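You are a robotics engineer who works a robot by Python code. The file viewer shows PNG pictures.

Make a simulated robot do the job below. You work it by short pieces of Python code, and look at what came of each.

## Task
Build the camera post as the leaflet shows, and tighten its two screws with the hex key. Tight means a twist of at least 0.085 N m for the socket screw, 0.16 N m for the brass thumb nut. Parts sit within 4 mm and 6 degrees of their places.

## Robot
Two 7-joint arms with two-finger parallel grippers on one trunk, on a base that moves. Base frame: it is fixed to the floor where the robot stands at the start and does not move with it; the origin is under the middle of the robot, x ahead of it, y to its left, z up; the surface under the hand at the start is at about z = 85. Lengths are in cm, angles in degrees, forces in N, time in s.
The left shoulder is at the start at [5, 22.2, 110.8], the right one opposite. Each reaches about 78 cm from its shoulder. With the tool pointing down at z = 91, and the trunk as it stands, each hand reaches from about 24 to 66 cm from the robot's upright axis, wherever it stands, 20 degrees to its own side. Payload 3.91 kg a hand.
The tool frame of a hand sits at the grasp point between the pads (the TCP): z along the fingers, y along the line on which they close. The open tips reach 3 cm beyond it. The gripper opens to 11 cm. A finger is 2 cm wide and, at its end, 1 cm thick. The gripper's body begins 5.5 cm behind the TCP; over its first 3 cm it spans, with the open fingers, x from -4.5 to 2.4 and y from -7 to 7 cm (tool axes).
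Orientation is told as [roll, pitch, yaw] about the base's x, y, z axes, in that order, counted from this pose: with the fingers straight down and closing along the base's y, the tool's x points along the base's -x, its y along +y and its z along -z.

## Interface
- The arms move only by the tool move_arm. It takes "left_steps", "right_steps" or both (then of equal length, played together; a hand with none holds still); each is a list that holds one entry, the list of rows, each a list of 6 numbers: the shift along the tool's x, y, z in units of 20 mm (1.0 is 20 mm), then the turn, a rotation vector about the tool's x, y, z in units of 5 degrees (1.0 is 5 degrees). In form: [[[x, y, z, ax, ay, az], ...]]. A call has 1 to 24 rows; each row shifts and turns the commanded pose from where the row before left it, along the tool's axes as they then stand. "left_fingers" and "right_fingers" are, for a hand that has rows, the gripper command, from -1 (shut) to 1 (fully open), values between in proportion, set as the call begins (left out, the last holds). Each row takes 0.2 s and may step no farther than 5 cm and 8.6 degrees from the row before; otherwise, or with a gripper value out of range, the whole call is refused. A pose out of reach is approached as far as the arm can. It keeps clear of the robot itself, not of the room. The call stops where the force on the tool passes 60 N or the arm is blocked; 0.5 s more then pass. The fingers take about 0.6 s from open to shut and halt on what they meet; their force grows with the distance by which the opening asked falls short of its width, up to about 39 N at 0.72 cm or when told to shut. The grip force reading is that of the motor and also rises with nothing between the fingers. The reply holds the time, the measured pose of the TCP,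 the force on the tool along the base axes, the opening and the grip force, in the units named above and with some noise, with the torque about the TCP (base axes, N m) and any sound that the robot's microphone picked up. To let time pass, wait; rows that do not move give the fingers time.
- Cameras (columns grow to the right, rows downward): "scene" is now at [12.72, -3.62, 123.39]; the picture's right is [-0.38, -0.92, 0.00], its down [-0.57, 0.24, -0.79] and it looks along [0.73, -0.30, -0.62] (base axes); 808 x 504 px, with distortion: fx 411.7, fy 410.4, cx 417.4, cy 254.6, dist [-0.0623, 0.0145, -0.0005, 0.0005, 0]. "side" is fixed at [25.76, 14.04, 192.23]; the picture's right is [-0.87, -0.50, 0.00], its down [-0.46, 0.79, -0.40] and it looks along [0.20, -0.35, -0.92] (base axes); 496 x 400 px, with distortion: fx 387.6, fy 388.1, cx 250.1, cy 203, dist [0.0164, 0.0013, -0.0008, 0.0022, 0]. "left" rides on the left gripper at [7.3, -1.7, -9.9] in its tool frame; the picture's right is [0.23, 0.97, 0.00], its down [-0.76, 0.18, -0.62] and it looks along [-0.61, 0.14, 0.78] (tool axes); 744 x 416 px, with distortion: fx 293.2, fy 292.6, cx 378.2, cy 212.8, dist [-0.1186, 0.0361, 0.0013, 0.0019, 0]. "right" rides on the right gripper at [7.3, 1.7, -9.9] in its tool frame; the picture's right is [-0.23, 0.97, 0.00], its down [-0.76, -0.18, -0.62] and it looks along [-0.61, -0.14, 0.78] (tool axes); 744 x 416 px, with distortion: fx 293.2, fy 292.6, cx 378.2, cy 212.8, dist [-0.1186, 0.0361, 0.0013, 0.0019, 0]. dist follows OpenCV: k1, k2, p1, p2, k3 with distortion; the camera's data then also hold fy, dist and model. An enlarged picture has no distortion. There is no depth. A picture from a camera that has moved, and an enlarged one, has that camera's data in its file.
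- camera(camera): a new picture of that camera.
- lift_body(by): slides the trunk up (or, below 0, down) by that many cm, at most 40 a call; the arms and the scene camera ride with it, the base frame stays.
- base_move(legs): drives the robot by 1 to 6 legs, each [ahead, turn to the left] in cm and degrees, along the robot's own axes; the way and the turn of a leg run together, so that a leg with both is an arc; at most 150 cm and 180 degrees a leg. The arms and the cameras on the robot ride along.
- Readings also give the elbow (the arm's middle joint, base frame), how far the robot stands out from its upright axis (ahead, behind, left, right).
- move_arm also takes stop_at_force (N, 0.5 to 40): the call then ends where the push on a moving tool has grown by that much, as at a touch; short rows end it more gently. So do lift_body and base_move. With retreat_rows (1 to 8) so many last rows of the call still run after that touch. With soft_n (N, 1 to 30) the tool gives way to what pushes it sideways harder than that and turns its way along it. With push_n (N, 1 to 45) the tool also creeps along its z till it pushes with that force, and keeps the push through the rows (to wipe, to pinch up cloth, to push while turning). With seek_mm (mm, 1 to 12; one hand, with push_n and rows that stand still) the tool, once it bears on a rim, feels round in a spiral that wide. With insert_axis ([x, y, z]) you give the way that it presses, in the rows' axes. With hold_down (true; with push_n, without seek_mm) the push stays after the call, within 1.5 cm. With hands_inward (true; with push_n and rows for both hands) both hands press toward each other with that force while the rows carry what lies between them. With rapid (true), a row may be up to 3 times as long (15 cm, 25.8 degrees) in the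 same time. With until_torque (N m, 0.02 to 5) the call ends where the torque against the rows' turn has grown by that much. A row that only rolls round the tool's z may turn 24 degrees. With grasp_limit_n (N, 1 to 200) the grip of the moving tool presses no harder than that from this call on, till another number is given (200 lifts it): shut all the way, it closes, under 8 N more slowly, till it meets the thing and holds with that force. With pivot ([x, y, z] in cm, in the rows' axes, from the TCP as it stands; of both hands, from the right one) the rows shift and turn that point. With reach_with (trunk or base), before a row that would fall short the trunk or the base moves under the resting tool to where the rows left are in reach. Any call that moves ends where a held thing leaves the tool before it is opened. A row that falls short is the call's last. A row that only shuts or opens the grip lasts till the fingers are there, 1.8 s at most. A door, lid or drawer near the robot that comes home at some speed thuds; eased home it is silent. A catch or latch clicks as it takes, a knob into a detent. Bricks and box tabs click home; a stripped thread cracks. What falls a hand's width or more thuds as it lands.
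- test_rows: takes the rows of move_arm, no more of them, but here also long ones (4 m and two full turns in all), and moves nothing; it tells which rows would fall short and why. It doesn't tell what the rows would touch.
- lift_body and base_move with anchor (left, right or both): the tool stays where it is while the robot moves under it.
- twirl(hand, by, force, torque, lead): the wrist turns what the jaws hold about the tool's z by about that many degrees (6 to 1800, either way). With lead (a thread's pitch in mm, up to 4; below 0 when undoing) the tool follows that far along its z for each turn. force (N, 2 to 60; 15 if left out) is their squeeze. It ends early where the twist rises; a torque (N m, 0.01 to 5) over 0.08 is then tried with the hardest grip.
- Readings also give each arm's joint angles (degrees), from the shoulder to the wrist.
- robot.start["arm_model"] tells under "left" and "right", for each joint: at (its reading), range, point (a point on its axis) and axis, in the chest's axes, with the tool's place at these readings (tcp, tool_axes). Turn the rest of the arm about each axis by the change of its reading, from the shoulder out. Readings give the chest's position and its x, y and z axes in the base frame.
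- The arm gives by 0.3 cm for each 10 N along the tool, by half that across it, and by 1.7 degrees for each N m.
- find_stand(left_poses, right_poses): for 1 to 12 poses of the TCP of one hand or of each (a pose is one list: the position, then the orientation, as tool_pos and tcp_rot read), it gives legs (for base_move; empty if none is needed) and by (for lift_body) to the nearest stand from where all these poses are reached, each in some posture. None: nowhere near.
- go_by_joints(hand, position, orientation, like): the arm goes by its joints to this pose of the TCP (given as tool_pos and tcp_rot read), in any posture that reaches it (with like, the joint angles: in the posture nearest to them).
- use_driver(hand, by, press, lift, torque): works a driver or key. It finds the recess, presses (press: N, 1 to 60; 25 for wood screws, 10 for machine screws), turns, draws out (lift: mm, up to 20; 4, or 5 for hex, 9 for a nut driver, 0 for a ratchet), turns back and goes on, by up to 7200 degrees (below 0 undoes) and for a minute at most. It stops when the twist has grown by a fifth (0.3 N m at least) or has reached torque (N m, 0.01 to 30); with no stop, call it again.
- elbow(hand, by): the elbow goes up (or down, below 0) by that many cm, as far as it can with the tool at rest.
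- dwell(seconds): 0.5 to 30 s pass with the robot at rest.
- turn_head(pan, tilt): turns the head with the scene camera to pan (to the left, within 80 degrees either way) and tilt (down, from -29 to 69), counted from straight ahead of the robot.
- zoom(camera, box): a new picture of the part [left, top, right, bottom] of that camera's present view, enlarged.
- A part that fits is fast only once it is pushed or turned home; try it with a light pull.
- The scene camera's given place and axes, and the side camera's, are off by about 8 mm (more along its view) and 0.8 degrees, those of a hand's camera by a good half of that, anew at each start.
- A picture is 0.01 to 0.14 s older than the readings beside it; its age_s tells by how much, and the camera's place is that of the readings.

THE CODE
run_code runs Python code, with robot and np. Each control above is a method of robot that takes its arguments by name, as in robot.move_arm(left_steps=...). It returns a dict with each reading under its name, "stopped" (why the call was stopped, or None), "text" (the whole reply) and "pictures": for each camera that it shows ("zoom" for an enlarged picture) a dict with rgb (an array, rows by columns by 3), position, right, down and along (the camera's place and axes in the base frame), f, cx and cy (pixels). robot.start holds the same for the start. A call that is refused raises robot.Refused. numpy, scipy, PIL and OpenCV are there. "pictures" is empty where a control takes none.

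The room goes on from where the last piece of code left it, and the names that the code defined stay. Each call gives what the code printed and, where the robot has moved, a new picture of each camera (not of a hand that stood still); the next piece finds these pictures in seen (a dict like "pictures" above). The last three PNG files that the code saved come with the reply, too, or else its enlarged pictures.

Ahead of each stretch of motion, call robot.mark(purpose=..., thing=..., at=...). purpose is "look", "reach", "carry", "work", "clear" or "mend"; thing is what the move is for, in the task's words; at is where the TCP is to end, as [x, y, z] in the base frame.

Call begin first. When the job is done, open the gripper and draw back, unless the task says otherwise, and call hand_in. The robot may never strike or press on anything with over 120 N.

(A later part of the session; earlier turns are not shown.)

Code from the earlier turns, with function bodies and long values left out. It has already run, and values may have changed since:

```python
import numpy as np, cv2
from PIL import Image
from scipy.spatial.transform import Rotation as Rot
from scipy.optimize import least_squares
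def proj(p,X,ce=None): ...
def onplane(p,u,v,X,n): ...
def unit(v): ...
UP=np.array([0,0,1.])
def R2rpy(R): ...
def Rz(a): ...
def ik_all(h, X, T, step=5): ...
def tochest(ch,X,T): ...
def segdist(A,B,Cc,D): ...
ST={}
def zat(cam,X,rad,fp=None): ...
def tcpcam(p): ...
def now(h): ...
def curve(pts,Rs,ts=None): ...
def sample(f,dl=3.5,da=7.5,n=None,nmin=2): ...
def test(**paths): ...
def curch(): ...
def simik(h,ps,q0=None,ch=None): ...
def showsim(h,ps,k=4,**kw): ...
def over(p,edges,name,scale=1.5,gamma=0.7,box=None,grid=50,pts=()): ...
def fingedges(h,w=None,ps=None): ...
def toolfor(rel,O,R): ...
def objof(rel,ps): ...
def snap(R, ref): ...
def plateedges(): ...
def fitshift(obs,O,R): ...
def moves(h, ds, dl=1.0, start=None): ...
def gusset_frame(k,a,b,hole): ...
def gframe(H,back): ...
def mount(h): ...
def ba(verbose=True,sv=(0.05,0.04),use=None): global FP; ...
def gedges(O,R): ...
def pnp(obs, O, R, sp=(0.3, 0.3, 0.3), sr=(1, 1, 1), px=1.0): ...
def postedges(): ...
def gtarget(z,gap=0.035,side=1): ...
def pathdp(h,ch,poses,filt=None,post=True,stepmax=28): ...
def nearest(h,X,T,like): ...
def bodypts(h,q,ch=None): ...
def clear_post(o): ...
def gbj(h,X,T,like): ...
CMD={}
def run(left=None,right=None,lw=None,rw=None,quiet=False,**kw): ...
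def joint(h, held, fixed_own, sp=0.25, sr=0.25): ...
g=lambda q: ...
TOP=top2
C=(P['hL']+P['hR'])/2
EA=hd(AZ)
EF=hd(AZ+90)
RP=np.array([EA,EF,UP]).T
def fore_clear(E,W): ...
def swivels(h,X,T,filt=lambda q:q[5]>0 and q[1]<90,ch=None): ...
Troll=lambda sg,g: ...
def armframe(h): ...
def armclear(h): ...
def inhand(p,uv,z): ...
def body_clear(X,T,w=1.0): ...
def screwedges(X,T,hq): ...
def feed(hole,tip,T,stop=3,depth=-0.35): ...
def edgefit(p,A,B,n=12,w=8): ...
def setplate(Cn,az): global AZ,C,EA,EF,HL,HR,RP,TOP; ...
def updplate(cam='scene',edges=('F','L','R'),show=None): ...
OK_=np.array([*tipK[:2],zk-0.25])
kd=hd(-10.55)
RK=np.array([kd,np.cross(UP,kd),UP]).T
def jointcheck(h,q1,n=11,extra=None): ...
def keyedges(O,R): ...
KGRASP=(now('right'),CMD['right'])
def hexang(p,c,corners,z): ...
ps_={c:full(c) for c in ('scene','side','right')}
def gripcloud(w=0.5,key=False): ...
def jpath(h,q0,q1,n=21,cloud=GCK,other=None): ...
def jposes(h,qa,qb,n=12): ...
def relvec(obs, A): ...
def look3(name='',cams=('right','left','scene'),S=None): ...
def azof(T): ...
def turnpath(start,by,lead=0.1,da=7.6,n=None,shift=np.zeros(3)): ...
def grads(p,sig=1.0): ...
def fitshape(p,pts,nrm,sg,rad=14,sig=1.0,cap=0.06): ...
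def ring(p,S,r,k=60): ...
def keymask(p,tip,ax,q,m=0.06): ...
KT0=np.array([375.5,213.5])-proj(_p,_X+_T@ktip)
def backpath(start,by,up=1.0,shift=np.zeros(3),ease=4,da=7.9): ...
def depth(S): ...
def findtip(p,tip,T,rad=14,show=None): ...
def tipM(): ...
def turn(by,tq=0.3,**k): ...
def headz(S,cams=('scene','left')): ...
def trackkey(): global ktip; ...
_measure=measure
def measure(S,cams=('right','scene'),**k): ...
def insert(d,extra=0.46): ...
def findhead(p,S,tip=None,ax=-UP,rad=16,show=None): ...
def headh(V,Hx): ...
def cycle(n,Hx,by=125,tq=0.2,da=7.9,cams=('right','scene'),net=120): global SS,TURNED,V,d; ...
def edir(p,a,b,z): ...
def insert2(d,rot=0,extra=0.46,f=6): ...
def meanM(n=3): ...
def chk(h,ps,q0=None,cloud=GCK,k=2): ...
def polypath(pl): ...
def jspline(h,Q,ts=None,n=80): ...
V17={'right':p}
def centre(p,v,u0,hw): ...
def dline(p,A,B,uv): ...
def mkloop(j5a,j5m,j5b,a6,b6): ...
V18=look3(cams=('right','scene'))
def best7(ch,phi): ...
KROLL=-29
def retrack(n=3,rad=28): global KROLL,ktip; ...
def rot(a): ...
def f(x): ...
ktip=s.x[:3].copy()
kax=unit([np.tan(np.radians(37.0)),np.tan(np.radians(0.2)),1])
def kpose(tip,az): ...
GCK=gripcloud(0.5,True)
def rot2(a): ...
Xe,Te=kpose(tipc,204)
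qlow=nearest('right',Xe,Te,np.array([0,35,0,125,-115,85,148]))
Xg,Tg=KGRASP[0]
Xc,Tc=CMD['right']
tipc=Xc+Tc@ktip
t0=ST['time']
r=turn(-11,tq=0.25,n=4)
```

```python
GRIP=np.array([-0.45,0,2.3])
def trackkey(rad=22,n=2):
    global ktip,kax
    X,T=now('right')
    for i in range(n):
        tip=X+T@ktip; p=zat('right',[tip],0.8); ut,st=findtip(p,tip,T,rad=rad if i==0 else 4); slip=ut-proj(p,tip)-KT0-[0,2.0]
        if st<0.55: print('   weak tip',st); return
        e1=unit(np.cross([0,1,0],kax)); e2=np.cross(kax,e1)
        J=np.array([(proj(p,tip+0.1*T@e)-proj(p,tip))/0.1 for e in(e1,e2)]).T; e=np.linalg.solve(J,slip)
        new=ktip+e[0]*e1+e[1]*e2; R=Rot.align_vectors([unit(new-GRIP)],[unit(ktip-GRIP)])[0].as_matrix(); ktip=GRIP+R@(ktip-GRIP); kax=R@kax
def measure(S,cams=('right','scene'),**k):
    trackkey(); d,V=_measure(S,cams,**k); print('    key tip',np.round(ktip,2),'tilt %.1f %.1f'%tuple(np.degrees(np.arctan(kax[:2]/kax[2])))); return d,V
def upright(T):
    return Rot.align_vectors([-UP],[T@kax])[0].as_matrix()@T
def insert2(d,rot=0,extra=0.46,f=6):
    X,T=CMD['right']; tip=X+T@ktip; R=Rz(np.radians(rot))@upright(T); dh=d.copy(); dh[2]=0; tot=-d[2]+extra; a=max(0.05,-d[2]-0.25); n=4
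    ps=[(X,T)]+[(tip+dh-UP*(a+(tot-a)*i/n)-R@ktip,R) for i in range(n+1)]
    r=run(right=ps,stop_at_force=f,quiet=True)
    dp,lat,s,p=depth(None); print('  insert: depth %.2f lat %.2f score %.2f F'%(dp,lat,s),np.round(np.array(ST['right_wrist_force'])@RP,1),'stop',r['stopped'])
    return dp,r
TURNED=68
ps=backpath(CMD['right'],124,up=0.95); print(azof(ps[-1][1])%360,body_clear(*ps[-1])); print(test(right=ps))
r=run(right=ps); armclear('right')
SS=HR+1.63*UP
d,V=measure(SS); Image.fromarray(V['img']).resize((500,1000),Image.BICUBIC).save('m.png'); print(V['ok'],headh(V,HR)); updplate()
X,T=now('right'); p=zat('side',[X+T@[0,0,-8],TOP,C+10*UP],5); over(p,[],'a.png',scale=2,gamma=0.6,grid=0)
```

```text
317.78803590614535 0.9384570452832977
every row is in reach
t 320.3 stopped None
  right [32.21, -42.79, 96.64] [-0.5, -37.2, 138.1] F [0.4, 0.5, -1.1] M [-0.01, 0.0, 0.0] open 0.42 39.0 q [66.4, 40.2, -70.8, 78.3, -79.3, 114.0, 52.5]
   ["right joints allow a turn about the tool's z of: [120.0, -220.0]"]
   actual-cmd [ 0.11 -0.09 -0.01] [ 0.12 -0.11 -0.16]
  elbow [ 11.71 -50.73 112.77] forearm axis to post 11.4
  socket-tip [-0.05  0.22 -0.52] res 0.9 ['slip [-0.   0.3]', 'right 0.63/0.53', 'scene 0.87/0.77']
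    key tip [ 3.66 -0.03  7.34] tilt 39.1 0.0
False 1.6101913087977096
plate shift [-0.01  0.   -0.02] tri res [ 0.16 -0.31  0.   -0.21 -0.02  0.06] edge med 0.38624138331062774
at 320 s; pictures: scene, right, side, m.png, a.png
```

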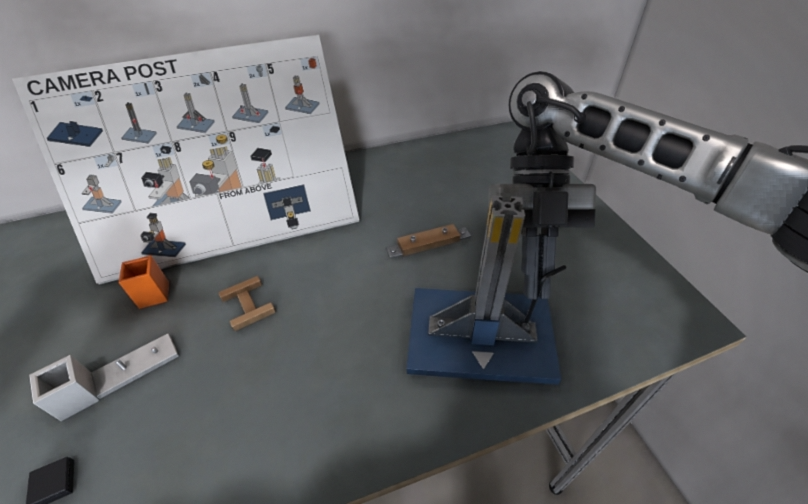

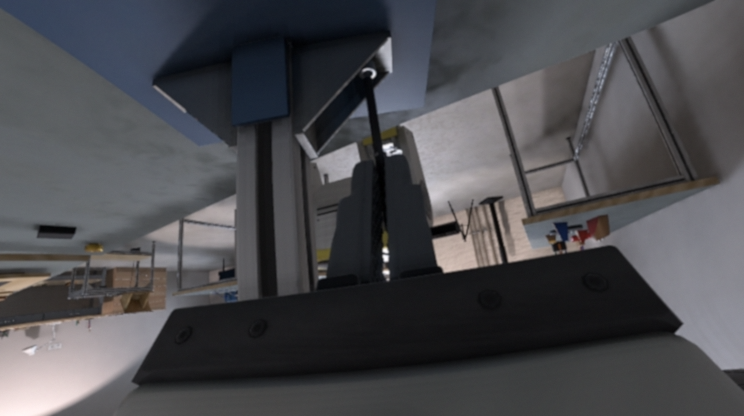

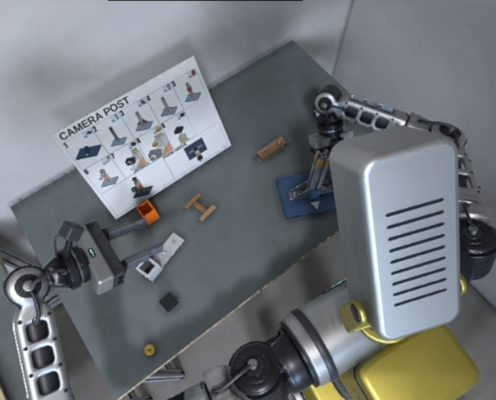

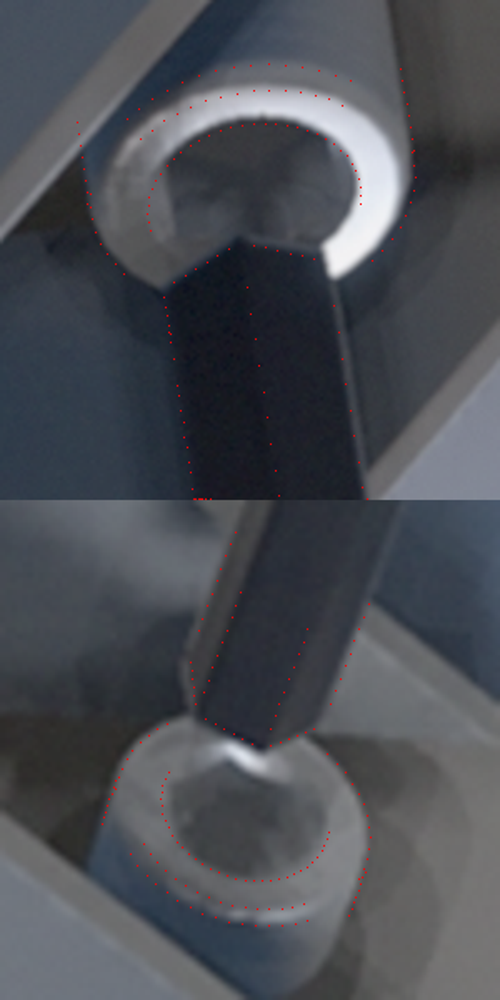

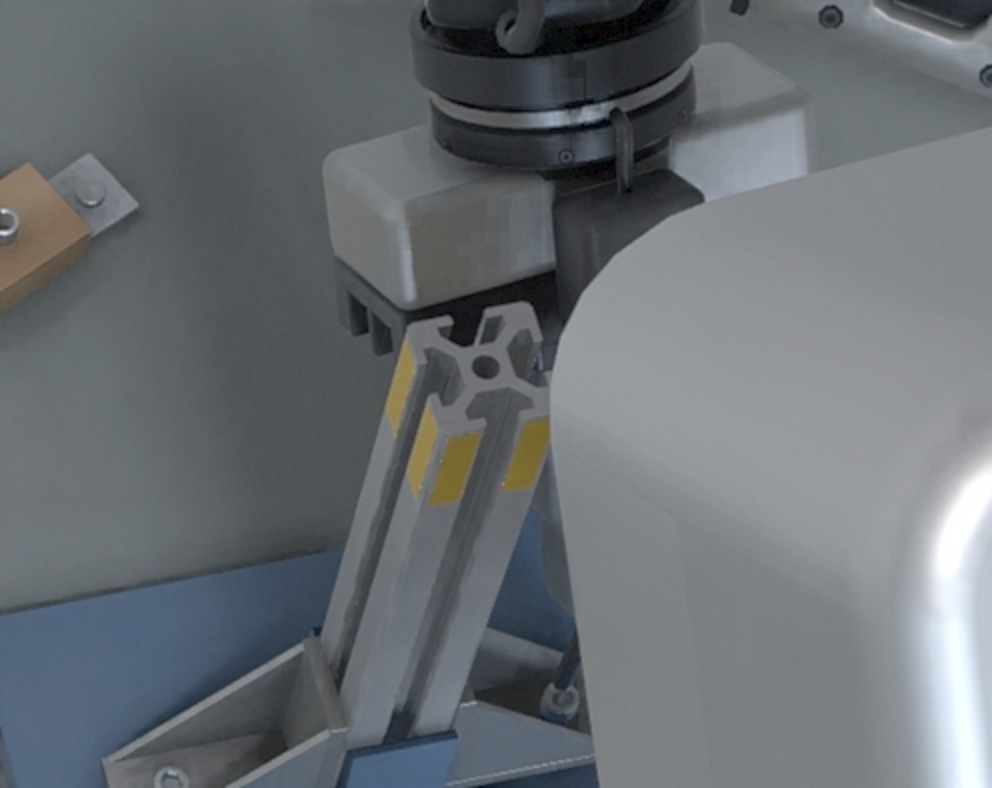

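```python
def fitroll():
    global KROLL
    X,T=now('right'); tip=X+T@ktip; p=zat('right',[tip],0.8); k0=KROLL; ks=np.arange(k0-8,k0+9,2); sc=[]
    for k in ks: KROLL=k; sc.append(findtip(p,tip,T,rad=3)[1])
    w=np.exp((np.array(sc)-max(sc))/0.02); KROLL=float(w@ks/w.sum())
def measure(S,cams=('right','scene'),**k):
    trackkey(); fitroll(); d,V=_measure(S,cams,**k); print('    key tip',np.round(ktip,2),'tilt %.1f %.1f'%tuple(np.degrees(np.arctan(kax[:2]/kax[2]))),'roll %.1f'%KROLL)
    V['ok']=V['res']<2.5 and np.linalg.norm(V['slip'])<3 and np.linalg.norm(d[:2])<0.35 and -0.8<d[2]<-0.1
    return d,V
def cycle(n,Hx,by=124,tq=0.2,da=7.9,cams=('right','scene'),net=120):
    global d,V,SS,TURNED
    ims=[]
    for i in range(n):
        if not V['ok']: print('measure not ok'); break
        dp,r=insert2(d,0,0.46)
        if dp<0.26: print('not in'); break
        tt=test(right=turnpath(CMD['right'],-by,da=da))
        if not tt.startswith('every'): print(tt); break
        r=turn(-by,tq=tq,da=da); print('   q',ST['right_joint angles'],'depth %.2f %.2f'%depth(None)[:2])
        if r['stopped']: break
        if np.linalg.norm(np.array(ST['right_wrist_force'])[:2])>6 or abs(tipM()[2])>0.085: print('load'); break
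        TURNED+=net; SS=SS-net/3600*UP
        r=run(right=backpath(CMD['right'],by,up=0.87),quiet=True)
        if r['stopped']: break
        d,V=measure(SS,cams); ims.append(V['img']); print('  turned',TURNED,'head %.2f'%headh(V,Hx),'q',ST['right_joint angles'])
    if ims: Image.fromarray(np.hstack(ims[-5:])).save('m.png')
    armclear('right')
d,V=measure(SS)
cycle(2,HR,tq=0.25); updplate()
```

```text
socket-tip [-0.05  0.22 -0.52] res 0.9 ['slip [-0.  -0.7]', 'right 0.77/0.53', 'scene 0.85/0.77']
    key tip [ 3.66 -0.03  7.34] tilt 39.1 0.0 roll -25.7
  insert: depth 0.38 lat -0.01 score 0.80 F [ 0.  -0.1  3.2] stop None
  turn to -163.9 F [ 3.2 -1.9  4.8] M at tip [0.02 0.03 0.01] open 0.42 stop None t 328.2
   q [-3.8, 24.9, 12.1, 128.9, -124.7, 92.6, 149.5] depth 0.42 -0.02
  socket-tip [ 0.07  0.01 -0.31] res 0.3 ['slip [-0.2 -0.1]', 'right 0.77/0.42', 'scene 0.80/0.81']
    key tip [ 3.61 -0.02  7.38] tilt 38.5 0.1 roll -24.9
  turned 188 head 1.60 q [67.5, 38.6, -73.1, 75.4, -78.7, 115.3, 49.3]
  insert: depth 0.38 lat -0.01 score 0.72 F [-0.  -2.   2.9] stop None
right hand would fall short: row 17 (row 17: joint 7 at its end (1 is at the shoulder); short by 0.2 cm and 4.0 degrees; another posture of the arm reaches the last pose; with reach_with the robot looks for a place from which the rows are in reach)
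  elbow [ 12.95 -50.97 114.91] forearm axis to post 11.1
plate shift [ 0.02 -0.01  0.11] tri res [ 0.64 -0.65 -0.27 -0.13 -0.09 -0.03] edge med 0.5389156307258799
at 334 s; pictures: scene, right, side, m.png
```

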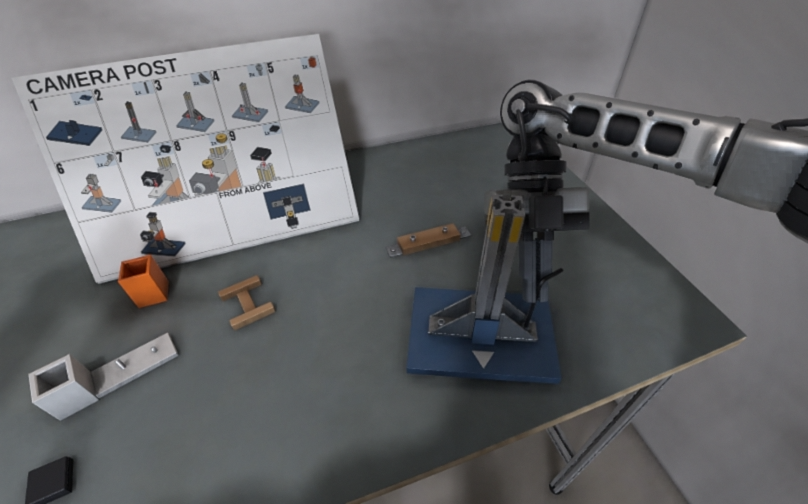

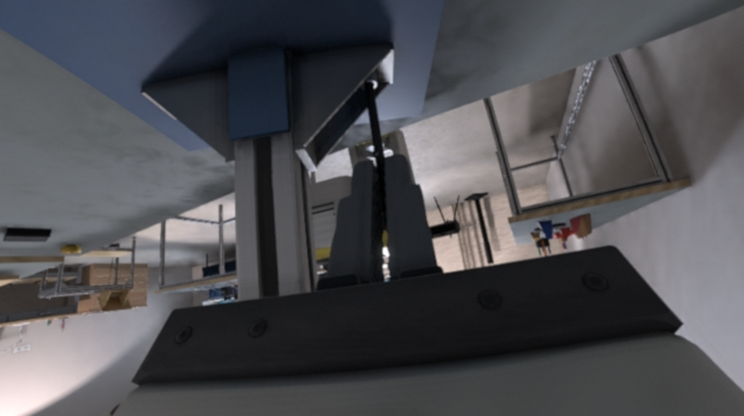

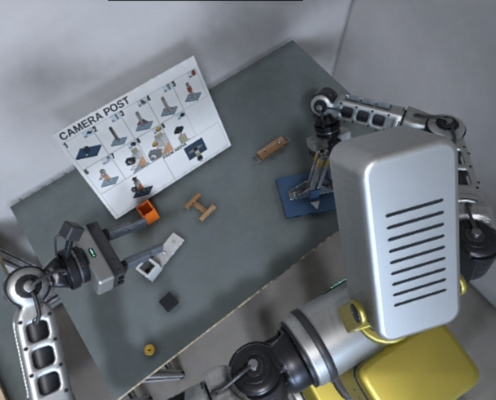

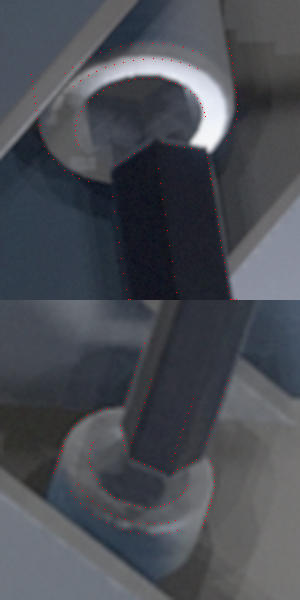

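```python
X,T=CMD['right']; print(azof(T)%360,azof(now('right')[1])%360,body_clear(X,T))
print(RK,OK_,kd)
def keyR():
    # key frame in the tool: x along the long leg to the tip, -y along the short leg (as RK)
    e1=unit(np.array([0,1.,0])-kax[1]*kax); e2=np.cross(kax,e1); t=np.radians(KROLL); sl=np.cos(t)*e1+np.sin(t)*e2
    return np.array([kax,-sl,np.cross(kax,-sl)]).T
for roll in (0,12,25):
    Tr=Rot.from_rotvec(kd*np.radians(-roll)).as_matrix()@RK@keyR().T; Xr=OK_-Tr@ktip
    sl=Tr@(-keyR()[:,1]); c=Xr+GCK@Tr.T
    print('roll',roll,R2rpy(Tr),'short leg z',round(sl[2],2),'zmin',np.sort(c[:,2])[:3]); swivels('right',Xr,Tr,filt=lambda q:q[5]>0 and q[1]<95)
```

```text
317.9006552544826 320.17745658697174 1.067344752725488
[[ 0.98  0.18  0.  ]
 [-0.18  0.98  0.  ]
 [ 0.   -0.    1.  ]] [ 68.18 -17.01  86.37] [ 0.98 -0.18  0.  ]
roll 0 [-36.78  45.24 141.58] short leg z 0.0 zmin [84.96 86.18 86.21]
roll 12 [-20.26  49.72 153.8 ] short leg z 0.21 zmin [85.19 85.84 86.2 ]
   [  92  -18 -142   74 -156   38  140] elbow z 121 axis to post 12.2
   [  85  -11 -131   74 -158   41  127] elbow z 118 axis to post 9.3
   [  78   -6 -120   74 -161   45  115] elbow z 114 axis to post 6.9
roll 25 [  0.1   51.5  169.61] short leg z 0.42 zmin [85.5 85.5 86.2]
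   [  90  -21 -139   71 -145   46  120] elbow z 120 axis to post 13.7
   [  84  -15 -129   71 -150   50  110] elbow z 117 axis to post 10.7
   [  76  -10 -118   71 -156   54  100] elbow z 114 axis to post 8.2
   [  68   -7 -107   71 -163   57   90] elbow z 110 axis to post 7.2
   [ 28 -15 -51  71 162  57  40] elbow z 97 axis to post 17.4
   [ 22 -21 -40  71 156  54  30] elbow z 97 axis to post 19.7
at 334 s; pictures: none, as the robot has not moved
```

```python
def short(n,Hx,by=65,zstop=1.2):
    global d,V,SS,TURNED
    ims=[]
    for i in range(n):
        if not V['ok']: print('measure not ok'); break
        dp,r=insert2(d,0,0.46)
        if dp<0.26: print('not in'); break
        ps=turnpath(CMD['right'],-by,da=7.9); ps=ps+backpath(ps[-1],by,up=0.87)[1:]
        r=run(right=ps,quiet=True)
        if r['stopped']: break
        TURNED+=60; SS=SS-60/3600*UP
        d,V=measure(SS); ims.append(V['img']); hh=headh(V,Hx); print('  turned',TURNED,'head %.2f'%hh,'t',ST['time'],'q',np.round(ST['right_joint angles']))
        if hh<zstop: break
    if ims: Image.fromarray(np.hstack(ims[-5:])).save('m.png')
print(test(right=turnpath(CMD['right'],-108,da=7.9)))
r=turn(-108,tq=0.25,da=7.9); print(ST['right_joint angles'],ST['right_elbow']); TURNED+=105; SS=SS-0.03*UP
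if not r['stopped']:
    r=run(right=backpath(CMD['right'],65,up=0.9)); d,V=measure(SS); print(headh(V,HR))
    short(3,HR)
```

```text
every row is in reach
  turn to -148.7 F [ 0.5 -3.2 -1.1] M at tip [0.08 0.04 0.02] open 0.42 stop None t 337.5
[63.6, 81.6, -84.9, 121.7, -84.5, 39.1, 147.1] [-8.14, -52.19, 118.75]
t 340.3 stopped None
  right [31.12, -43.42, 96.79] [-0.2, -38.9, 97.3] F [0.4, -0.9, 0.3] M [-0.03, -0.01, 0.0] open 0.42 38.8 q [69.2, 57.0, -79.3, 88.0, -62.5, 88.8, 79.7]
   ["right joints allow a turn about the tool's z of: [100.0, -250.0]"]
   actual-cmd [ 0.08 -0.15 -0.01] [ 0.28 -0.22  2.26]
  socket-tip [ 0.12  0.04 -0.57] res 0.1 ['slip [-0.   0.1]', 'right 0.83/0.58', 'scene 0.78/0.71']
    key tip [ 3.65 -0.02  7.35] tilt 38.9 0.1 roll -25.2
1.5621516505987358
  insert: depth 0.37 lat -0.03 score 0.84 F [-0.6 -0.2  1.8] stop None
  socket-tip [-0.05 -0.01 -0.41] res 0.6 ['slip [-0.2 -0.5]', 'right 0.83/0.68', 'scene 0.88/0.68']
    key tip [ 3.68 -0.02  7.32] tilt 39.3 0.1 roll -24.9
  turned 353 head 1.54 t 346.3 q [ 70.  57. -81.  88. -62.  88.  79.]
  insert: depth 0.37 lat -0.02 score 0.84 F [-0.2  0.3  2.9] stop None
  socket-tip [ 0.13  0.03 -0.34] res 0.6 ['slip [-0.   0.1]', 'right 0.82/0.69', 'scene 0.79/0.80']
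    key tip [ 3.73 -0.02  7.29] tilt 39.9 0.1 roll -24.1
  turned 413 head 1.54 t 352.3 q [ 69.  57. -80.  87. -62.  89.  79.]
  insert: depth 0.37 lat -0.01 score 0.82 F [-0.6 -1.3  2.3] stop None
  socket-tip [ 0.    0.05 -0.34] res 0.4 ['slip [ 0.2 -0.1]', 'right 0.84/0.76', 'scene 0.86/0.67']
    key tip [ 3.77 -0.02  7.25] tilt 40.3 0.2 roll -24.2
  turned 473 head 1.51 t 358.2 q [ 70.  57. -80.  87. -61.  88.  78.]
at 358 s; pictures: scene, right, side, m.png
```

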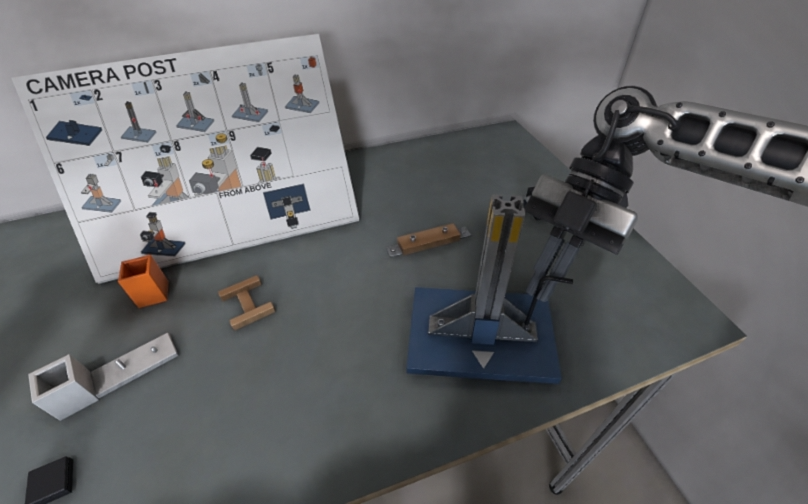

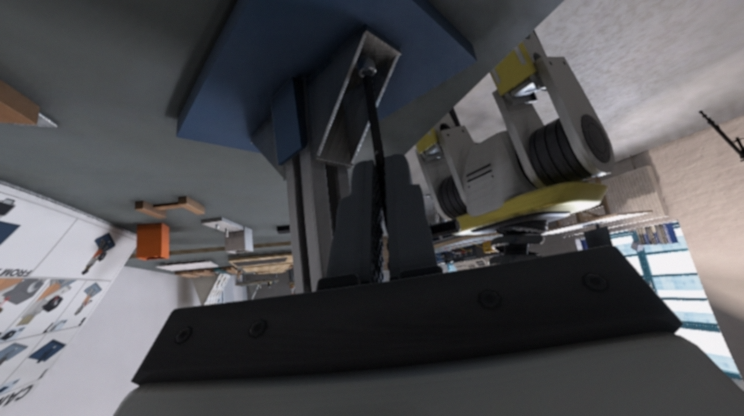

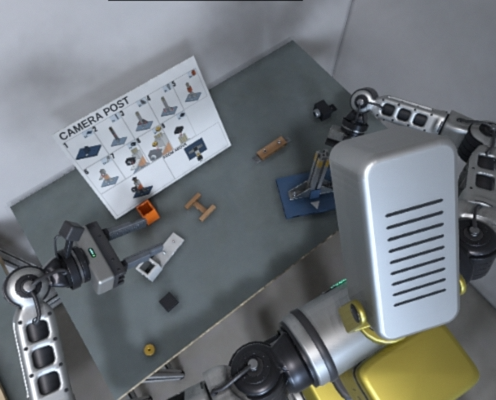

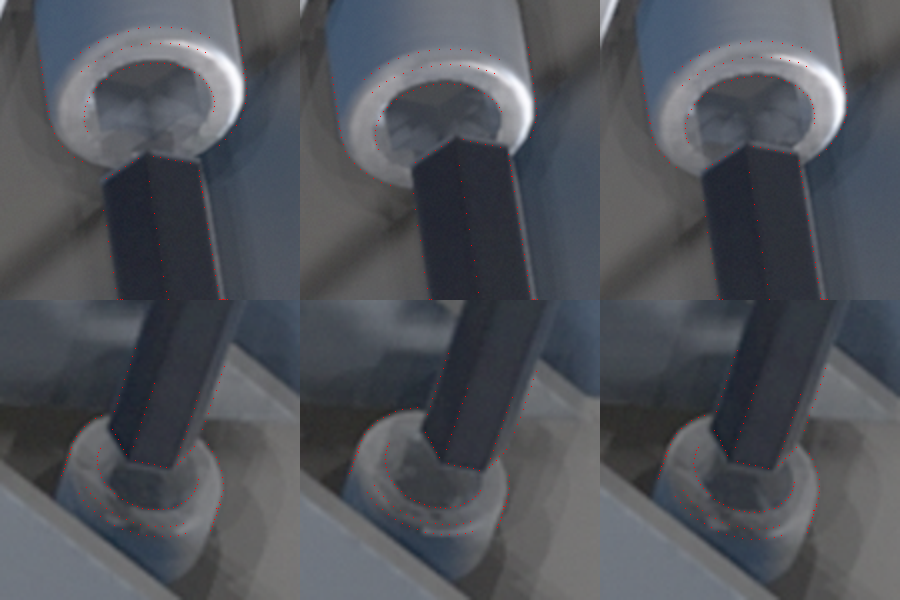

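```python
X,T=now('right'); KR=keyR(); tip=X+T@ktip; ktop=ktip-9.2*kax; sl=-KR[:,1]
E=[(tip,X+T@(ktip-8.6*kax)),(X+T@(ktop+0.8*sl),X+T@(ktop+3.3*sl))]
p=zat('right',[X+T@(ktip-5.2*kax),X+T@(ktop+3.3*sl)],0.6); over(p,E,'a.png',scale=1.6,gamma=0.5,grid=20,pts=[X+T@(ktip-5*kax)]); V19={'right':p}
Xo,To=tcpcam(V18['r3']); print('label then',(onplane(V18['r3'],380,337,Xo,To[:,1])-Xo)@To)
p=zat('scene',[tip,X+T@ktop],1.2); over(p,E+fingedges('right'),'b.png',scale=1.6,gamma=0.5,grid=20); V19['scene']=p
p=zat('left',[tip,X+T@ktop],1.2); over(p,E+fingedges('right'),'c.png',scale=1.6,gamma=0.5,grid=20); V19['left']=p
```

```text
label then [1.38 0.   2.58]
at 358 s; pictures: a.png, b.png, c.png
```

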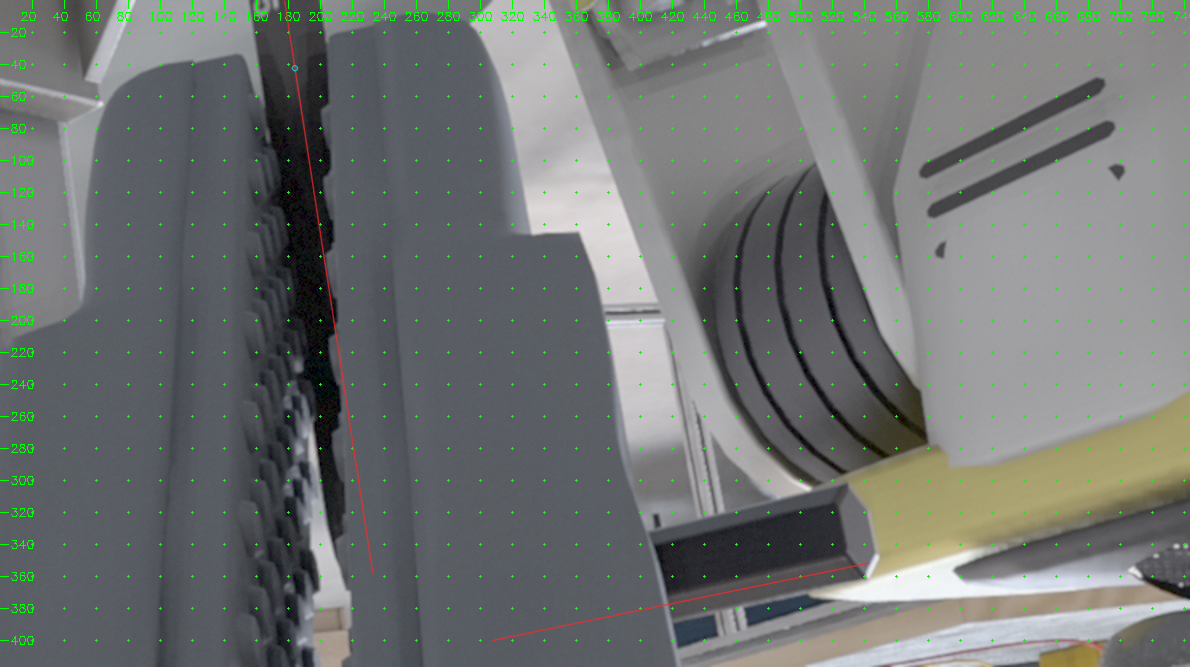

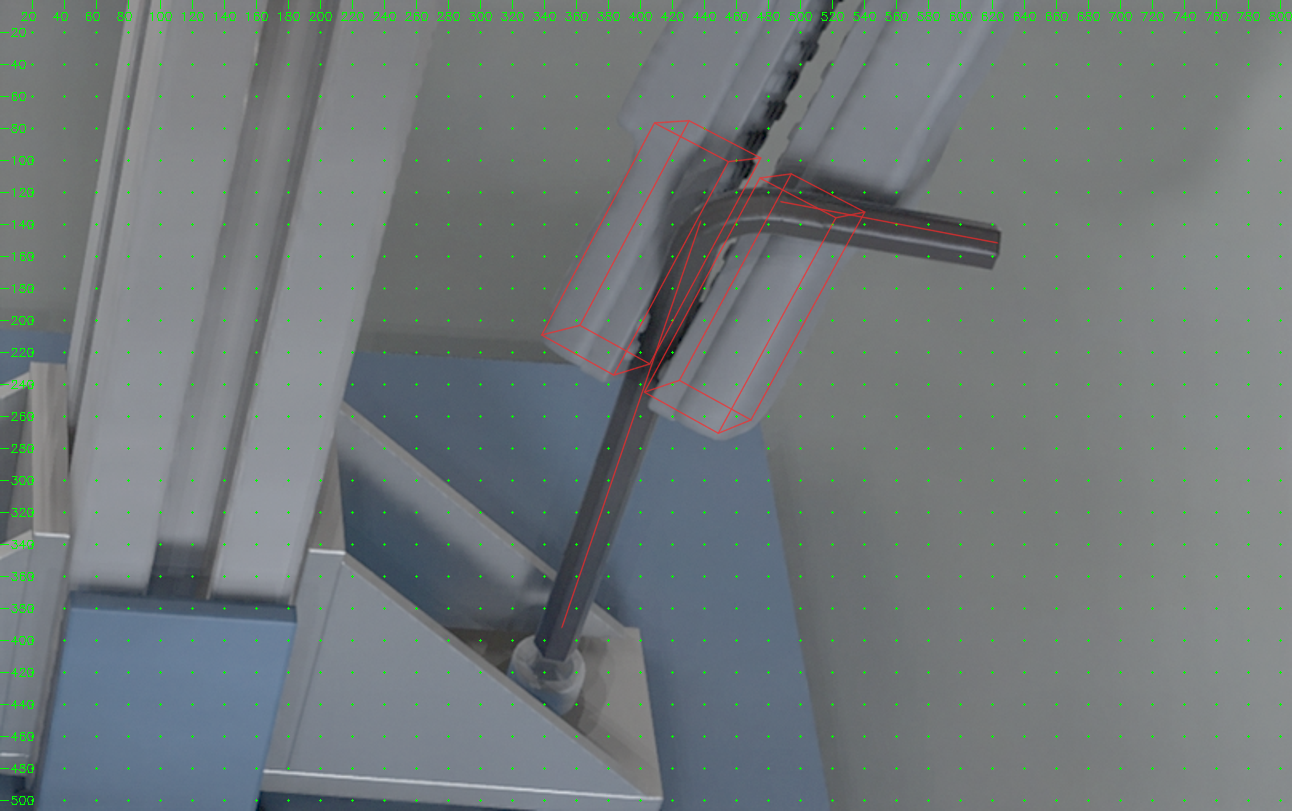

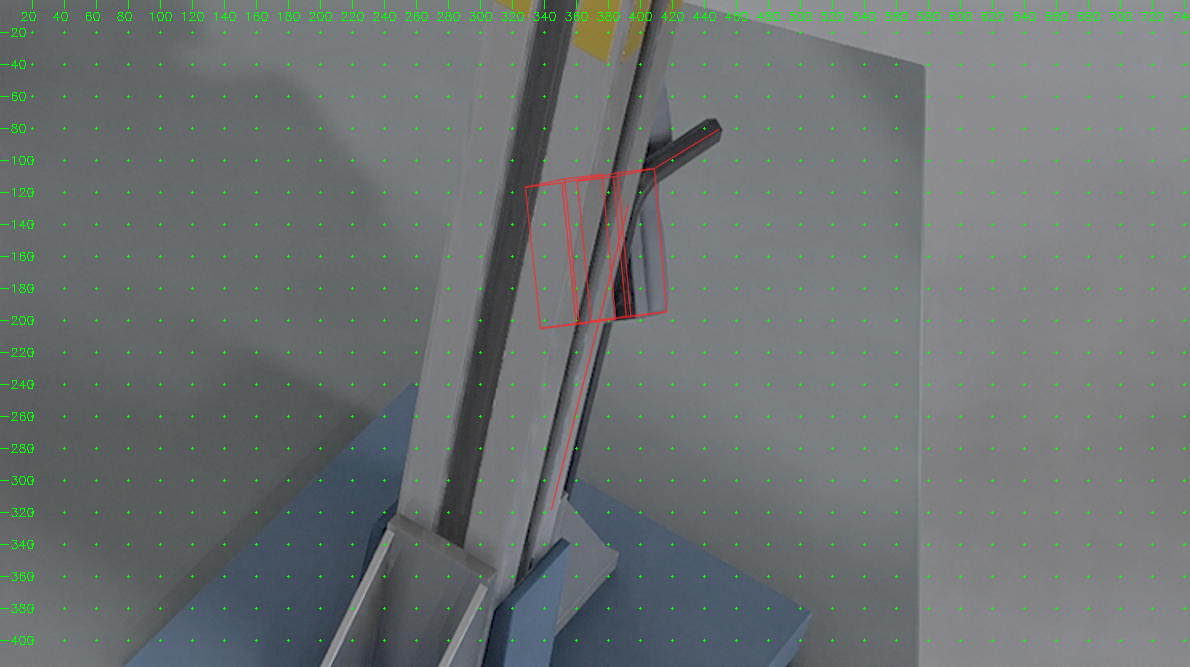

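```python
def kframe(x):
    kt=x[:3]; ka=unit([np.tan(np.radians(x[3])),np.tan(np.radians(x[4])),1]); e1=unit(np.array([0,1.,0])-ka[1]*ka); e2=np.cross(ka,e1); t=np.radians(x[5]); return kt,ka,np.cos(t)*e1+np.sin(t)*e2
# initial state, to check the key's own measures
p=ps_['right']; X,T=tcpcam(p); kt,ka,sl=kframe(np.r_[2.97,0.02,7.74,32.1,0,0])
for L in (9.0,9.2): print(L,proj(p,X+T@(kt-L*ka+3.3*sl)),'seen (462.5,232)')
X,T=now('right')
pz=zat('right',[X+T@ktip,X+T@(ktip-5*kax)],0.6); over(pz,[],'a.png',scale=1.6,gamma=0.5,grid=20); V19['r2']=pz
pl=zat('right',[X+T@(ktip-9.1*kax+2.6*(-keyR()[:,1]))],0.6); over(pl,[],'b.png',scale=1.6,gamma=0.5,grid=20); V19['r3']=pl
```

```text
9.0 [464.1 227.7] seen (462.5,232)
9.2 [465.05 231.92] seen (462.5,232)
at 358 s; pictures: a.png, b.png
```

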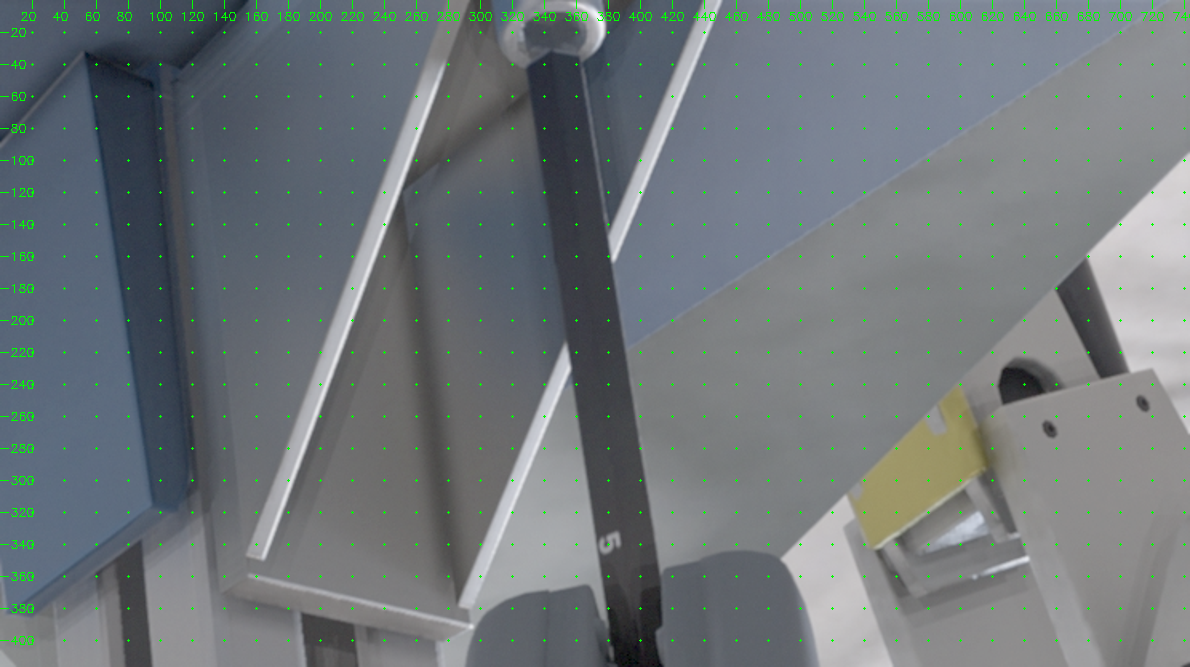

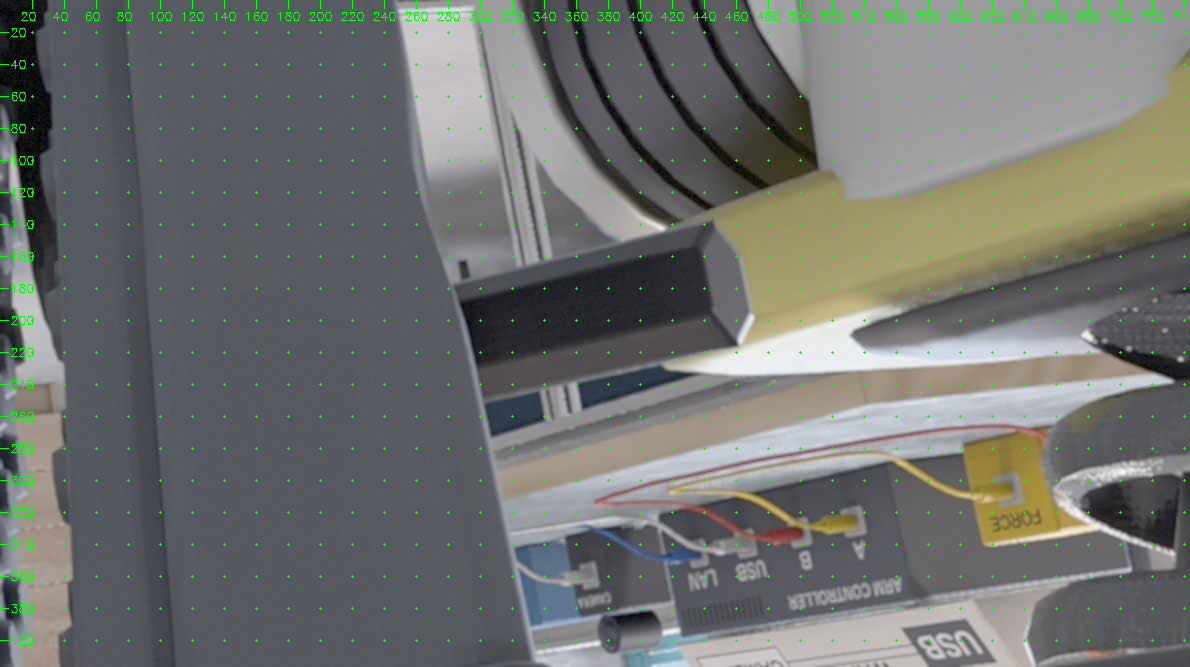

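```python
def lab(p,x,uv):
    Xo,To=tcpcam(p); kt,ka,sl=kframe(x); n_=unit(np.cross(sl,ka)); n_*=np.sign(n_[0])
    return ((onplane(p,*uv,Xo+To@(kt+0.25*n_),To@n_)-Xo)@To-kt)@ka
print(lab(V17['r2'],[3.22,-0.05,7.66,33.87,-0.5,-24],(381,351)),lab(V18['r3'],[3.47,-0.01,7.49,37.1,0.3,-23],(380,337)))
X,T=now('right')
def f(x):
    kt,ka,sl=kframe(x); W=lambda q:X+T@q; A=W(kt); B=W(kt-8*ka); S0=W(kt-9.2*ka); S1=W(kt-9.2*ka+3.22*sl); o=x[6:8]; r_=[]
    r_+=list((proj(V19['scene'],A)+o-[348,404])/1.5)+list((proj(V19['scene'],S1)+o-[622,155])/2)
    r_+=[dline(V19['scene'],A,B,np.array(uv)-o)/2 for uv in((389.5,280),(368.5,343))]
    r_+=list(proj(V19['r2'],A)-proj(V19['r2'],X+T@ktip))
    r_+=list((proj(V19['r3'],S1)-[454.5,178])/3)+[dline(V19['r3'],S0,S1,(300,212))/3]
    r_+=[dline(V19['r2'],A,B,uv) for uv in((370,200),(391,340))]
    return np.r_[r_,(o-[2,4.5])/1.5,(x[5]-KROLL)/2]
s=least_squares(f,np.r_[ktip,40,0,KROLL,2,4]); print(s.x,np.round(s.fun,1)); print(lab(V19['r2'],s.x,(380,339)))
kt,ka,sl=kframe(s.x); print('crosses z=3 at x',kt[0]-(kt[2]-3)*ka[0]/ka[2],'x=-1 at z',kt[2]-(kt[0]+1)*ka[2]/ka[0])
```

```text
-4.661190596041582 -4.658026100911721
[  3.73  -0.03   7.43  38.27  -0.07 -23.91   1.19   4.38] [-0.6 -0.6  0.3  0.4  1.1  0.2  0.4  0.  -0.6 -0.2  0.2  0.4 -0.1 -0.5 -0.1  0.1]
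-4.7148388207096135
crosses z=3 at x 0.23428844191448706 x=-1 at z 1.435237367373456
at 358 s; pictures: none, as the robot has not moved
```

```python
ktip,kax,_=kframe(s.x); ktip=ktip.copy()
def trackkey(rad=22,n=2,fr=0.4):
    global ktip,kax
    X,T=now('right')
    for i in range(n):
        tip=X+T@ktip; p=zat('right',[tip],0.8); ut,st=findtip(p,tip,T,rad=rad if i==0 else 4); slip=ut-proj(p,tip)-KT0-[0,2.0]
        if st<0.55: print('   weak tip',st); return
        e1=unit(np.cross([0,1,0],kax)); e2=np.cross(kax,e1); m=fr*e1+(1-fr)*np.array([1.,0,0])
        J=np.array([(proj(p,tip+0.1*T@e)-proj(p,tip))/0.1 for e in(m,e2)]).T; e=np.linalg.solve(J,slip)
        new=ktip+e[0]*fr*e1+e[1]*e2; R=Rot.align_vectors([unit(new-GRIP)],[unit(ktip-GRIP)])[0].as_matrix(); ktip=GRIP+R@(ktip-GRIP)+[e[0]*(1-fr),0,0]; kax=R@kax
d,V=measure(SS)
short(8,HR); updplate()
```

```text
socket-tip [-0.    0.04 -0.35] res 0.4 ['slip [-0.  -0.1]', 'right 0.85/0.76', 'scene 0.88/0.70']
    key tip [ 3.72 -0.03  7.43] tilt 38.2 -0.1 roll -24.2
  insert: depth 0.36 lat -0.02 score 0.87 F [-1.5 -1.6  2.6] stop None
  socket-tip [ 0.02  0.   -0.45] res 0.6 ['slip [-0.2 -0.5]', 'right 0.87/0.68', 'scene 0.79/0.76']
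    key tip [ 3.75 -0.03  7.42] tilt 38.3 -0.1 roll -24.1
  turned 533 head 1.53 t 364.3 q [ 69.  57. -80.  89. -63.  88.  80.]
  insert: depth 0.38 lat -0.02 score 0.87 F [0.2 0.5 2.4] stop None
  socket-tip [ 0.05  0.   -0.38] res 0.8 ['slip [-0.   0.1]', 'right 0.86/0.64', 'scene 0.82/0.78']
    key tip [ 3.78 -0.03  7.42] tilt 38.5 -0.1 roll -24.0
  turned 593 head 1.49 t 370.3 q [ 70.  57. -81.  88. -63.  88.  80.]
  insert: depth 0.38 lat -0.01 score 0.86 F [-0.  -0.6  1.9] stop None
  socket-tip [ 0.02 -0.02 -0.41] res 0.9 ['slip [-0.  -0.1]', 'right 0.87/0.68', 'scene 0.82/0.66']
    key tip [ 3.8  -0.03  7.41] tilt 38.5 -0.1 roll -23.8
  turned 653 head 1.48 t 376.5 q [ 70.  57. -81.  88. -62.  88.  80.]
  insert: depth 0.37 lat -0.02 score 0.87 F [-0.5 -0.7  3.2] stop None
  socket-tip [-0.01  0.02 -0.36] res 0.6 ['slip [0.2 0.1]', 'right 0.87/0.68', 'scene 0.87/0.62']
    key tip [ 3.85 -0.04  7.4 ] tilt 38.7 -0.2 roll -23.8
  turned 713 head 1.43 t 382.4 q [ 69.  56. -79.  88. -63.  89.  80.]
  insert: depth 0.37 lat -0.04 score 0.87 F [-0.3  0.1  2.6] stop None
  socket-tip [ 0.02  0.12 -0.35] res 0.7 ['slip [0.4 0.1]', 'right 0.85/0.67', 'scene 0.80/0.67']
    key tip [ 3.87 -0.03  7.39] tilt 38.8 -0.1 roll -23.6
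  turned 773 head 1.47 t 388.7 q [ 69.  57. -80.  88. -63.  88.  80.]
  insert: depth 0.37 lat -0.01 score 0.87 F [ 0.  -0.7  0.9] stop None
  socket-tip [-0.01 -0.09 -0.4 ] res 0.6 ['slip [-0.2 -0.7]', 'right 0.86/0.67', 'scene 0.82/0.46']
    key tip [ 3.9  -0.03  7.38] tilt 38.9 -0.2 roll -23.0
  turned 833 head 1.43 t 394.8 q [ 69.  57. -80.  88. -63.  88.  80.]
  insert: depth 0.37 lat -0.02 score 0.87 F [-1.4  1.3  2.7] stop None
  socket-tip [ 0.02  0.05 -0.38] res 0.8 ['slip [-0.   0.5]', 'right 0.84/0.64', 'scene 0.83/0.70']
    key tip [ 3.93 -0.03  7.37] tilt 39.0 -0.1 roll -23.1
  turned 893 head 1.42 t 400.8 q [ 68.  56. -79.  88. -63.  89.  80.]
  insert: depth 0.35 lat -0.03 score 0.87 F [-0.   0.3  0.4] stop None
  socket-tip [ 0.   -0.   -0.51] res 1.0 ['slip [-0.   0.1]', 'right 0.83/0.60', 'scene 0.76/0.65']
    key tip [ 3.96 -0.03  7.37] tilt 39.1 -0.1 roll -22.8
  turned 953 head 1.42 t 406.9 q [ 69.  57. -80.  89. -62.  88.  80.]
plate shift [-0.01  0.01 -0.11] tri res [ 0.28 -0.3  -0.14 -0.15 -0.22  0.13] edge med 0.8467495144443165
at 407 s; pictures: scene, right, side, m.png
```

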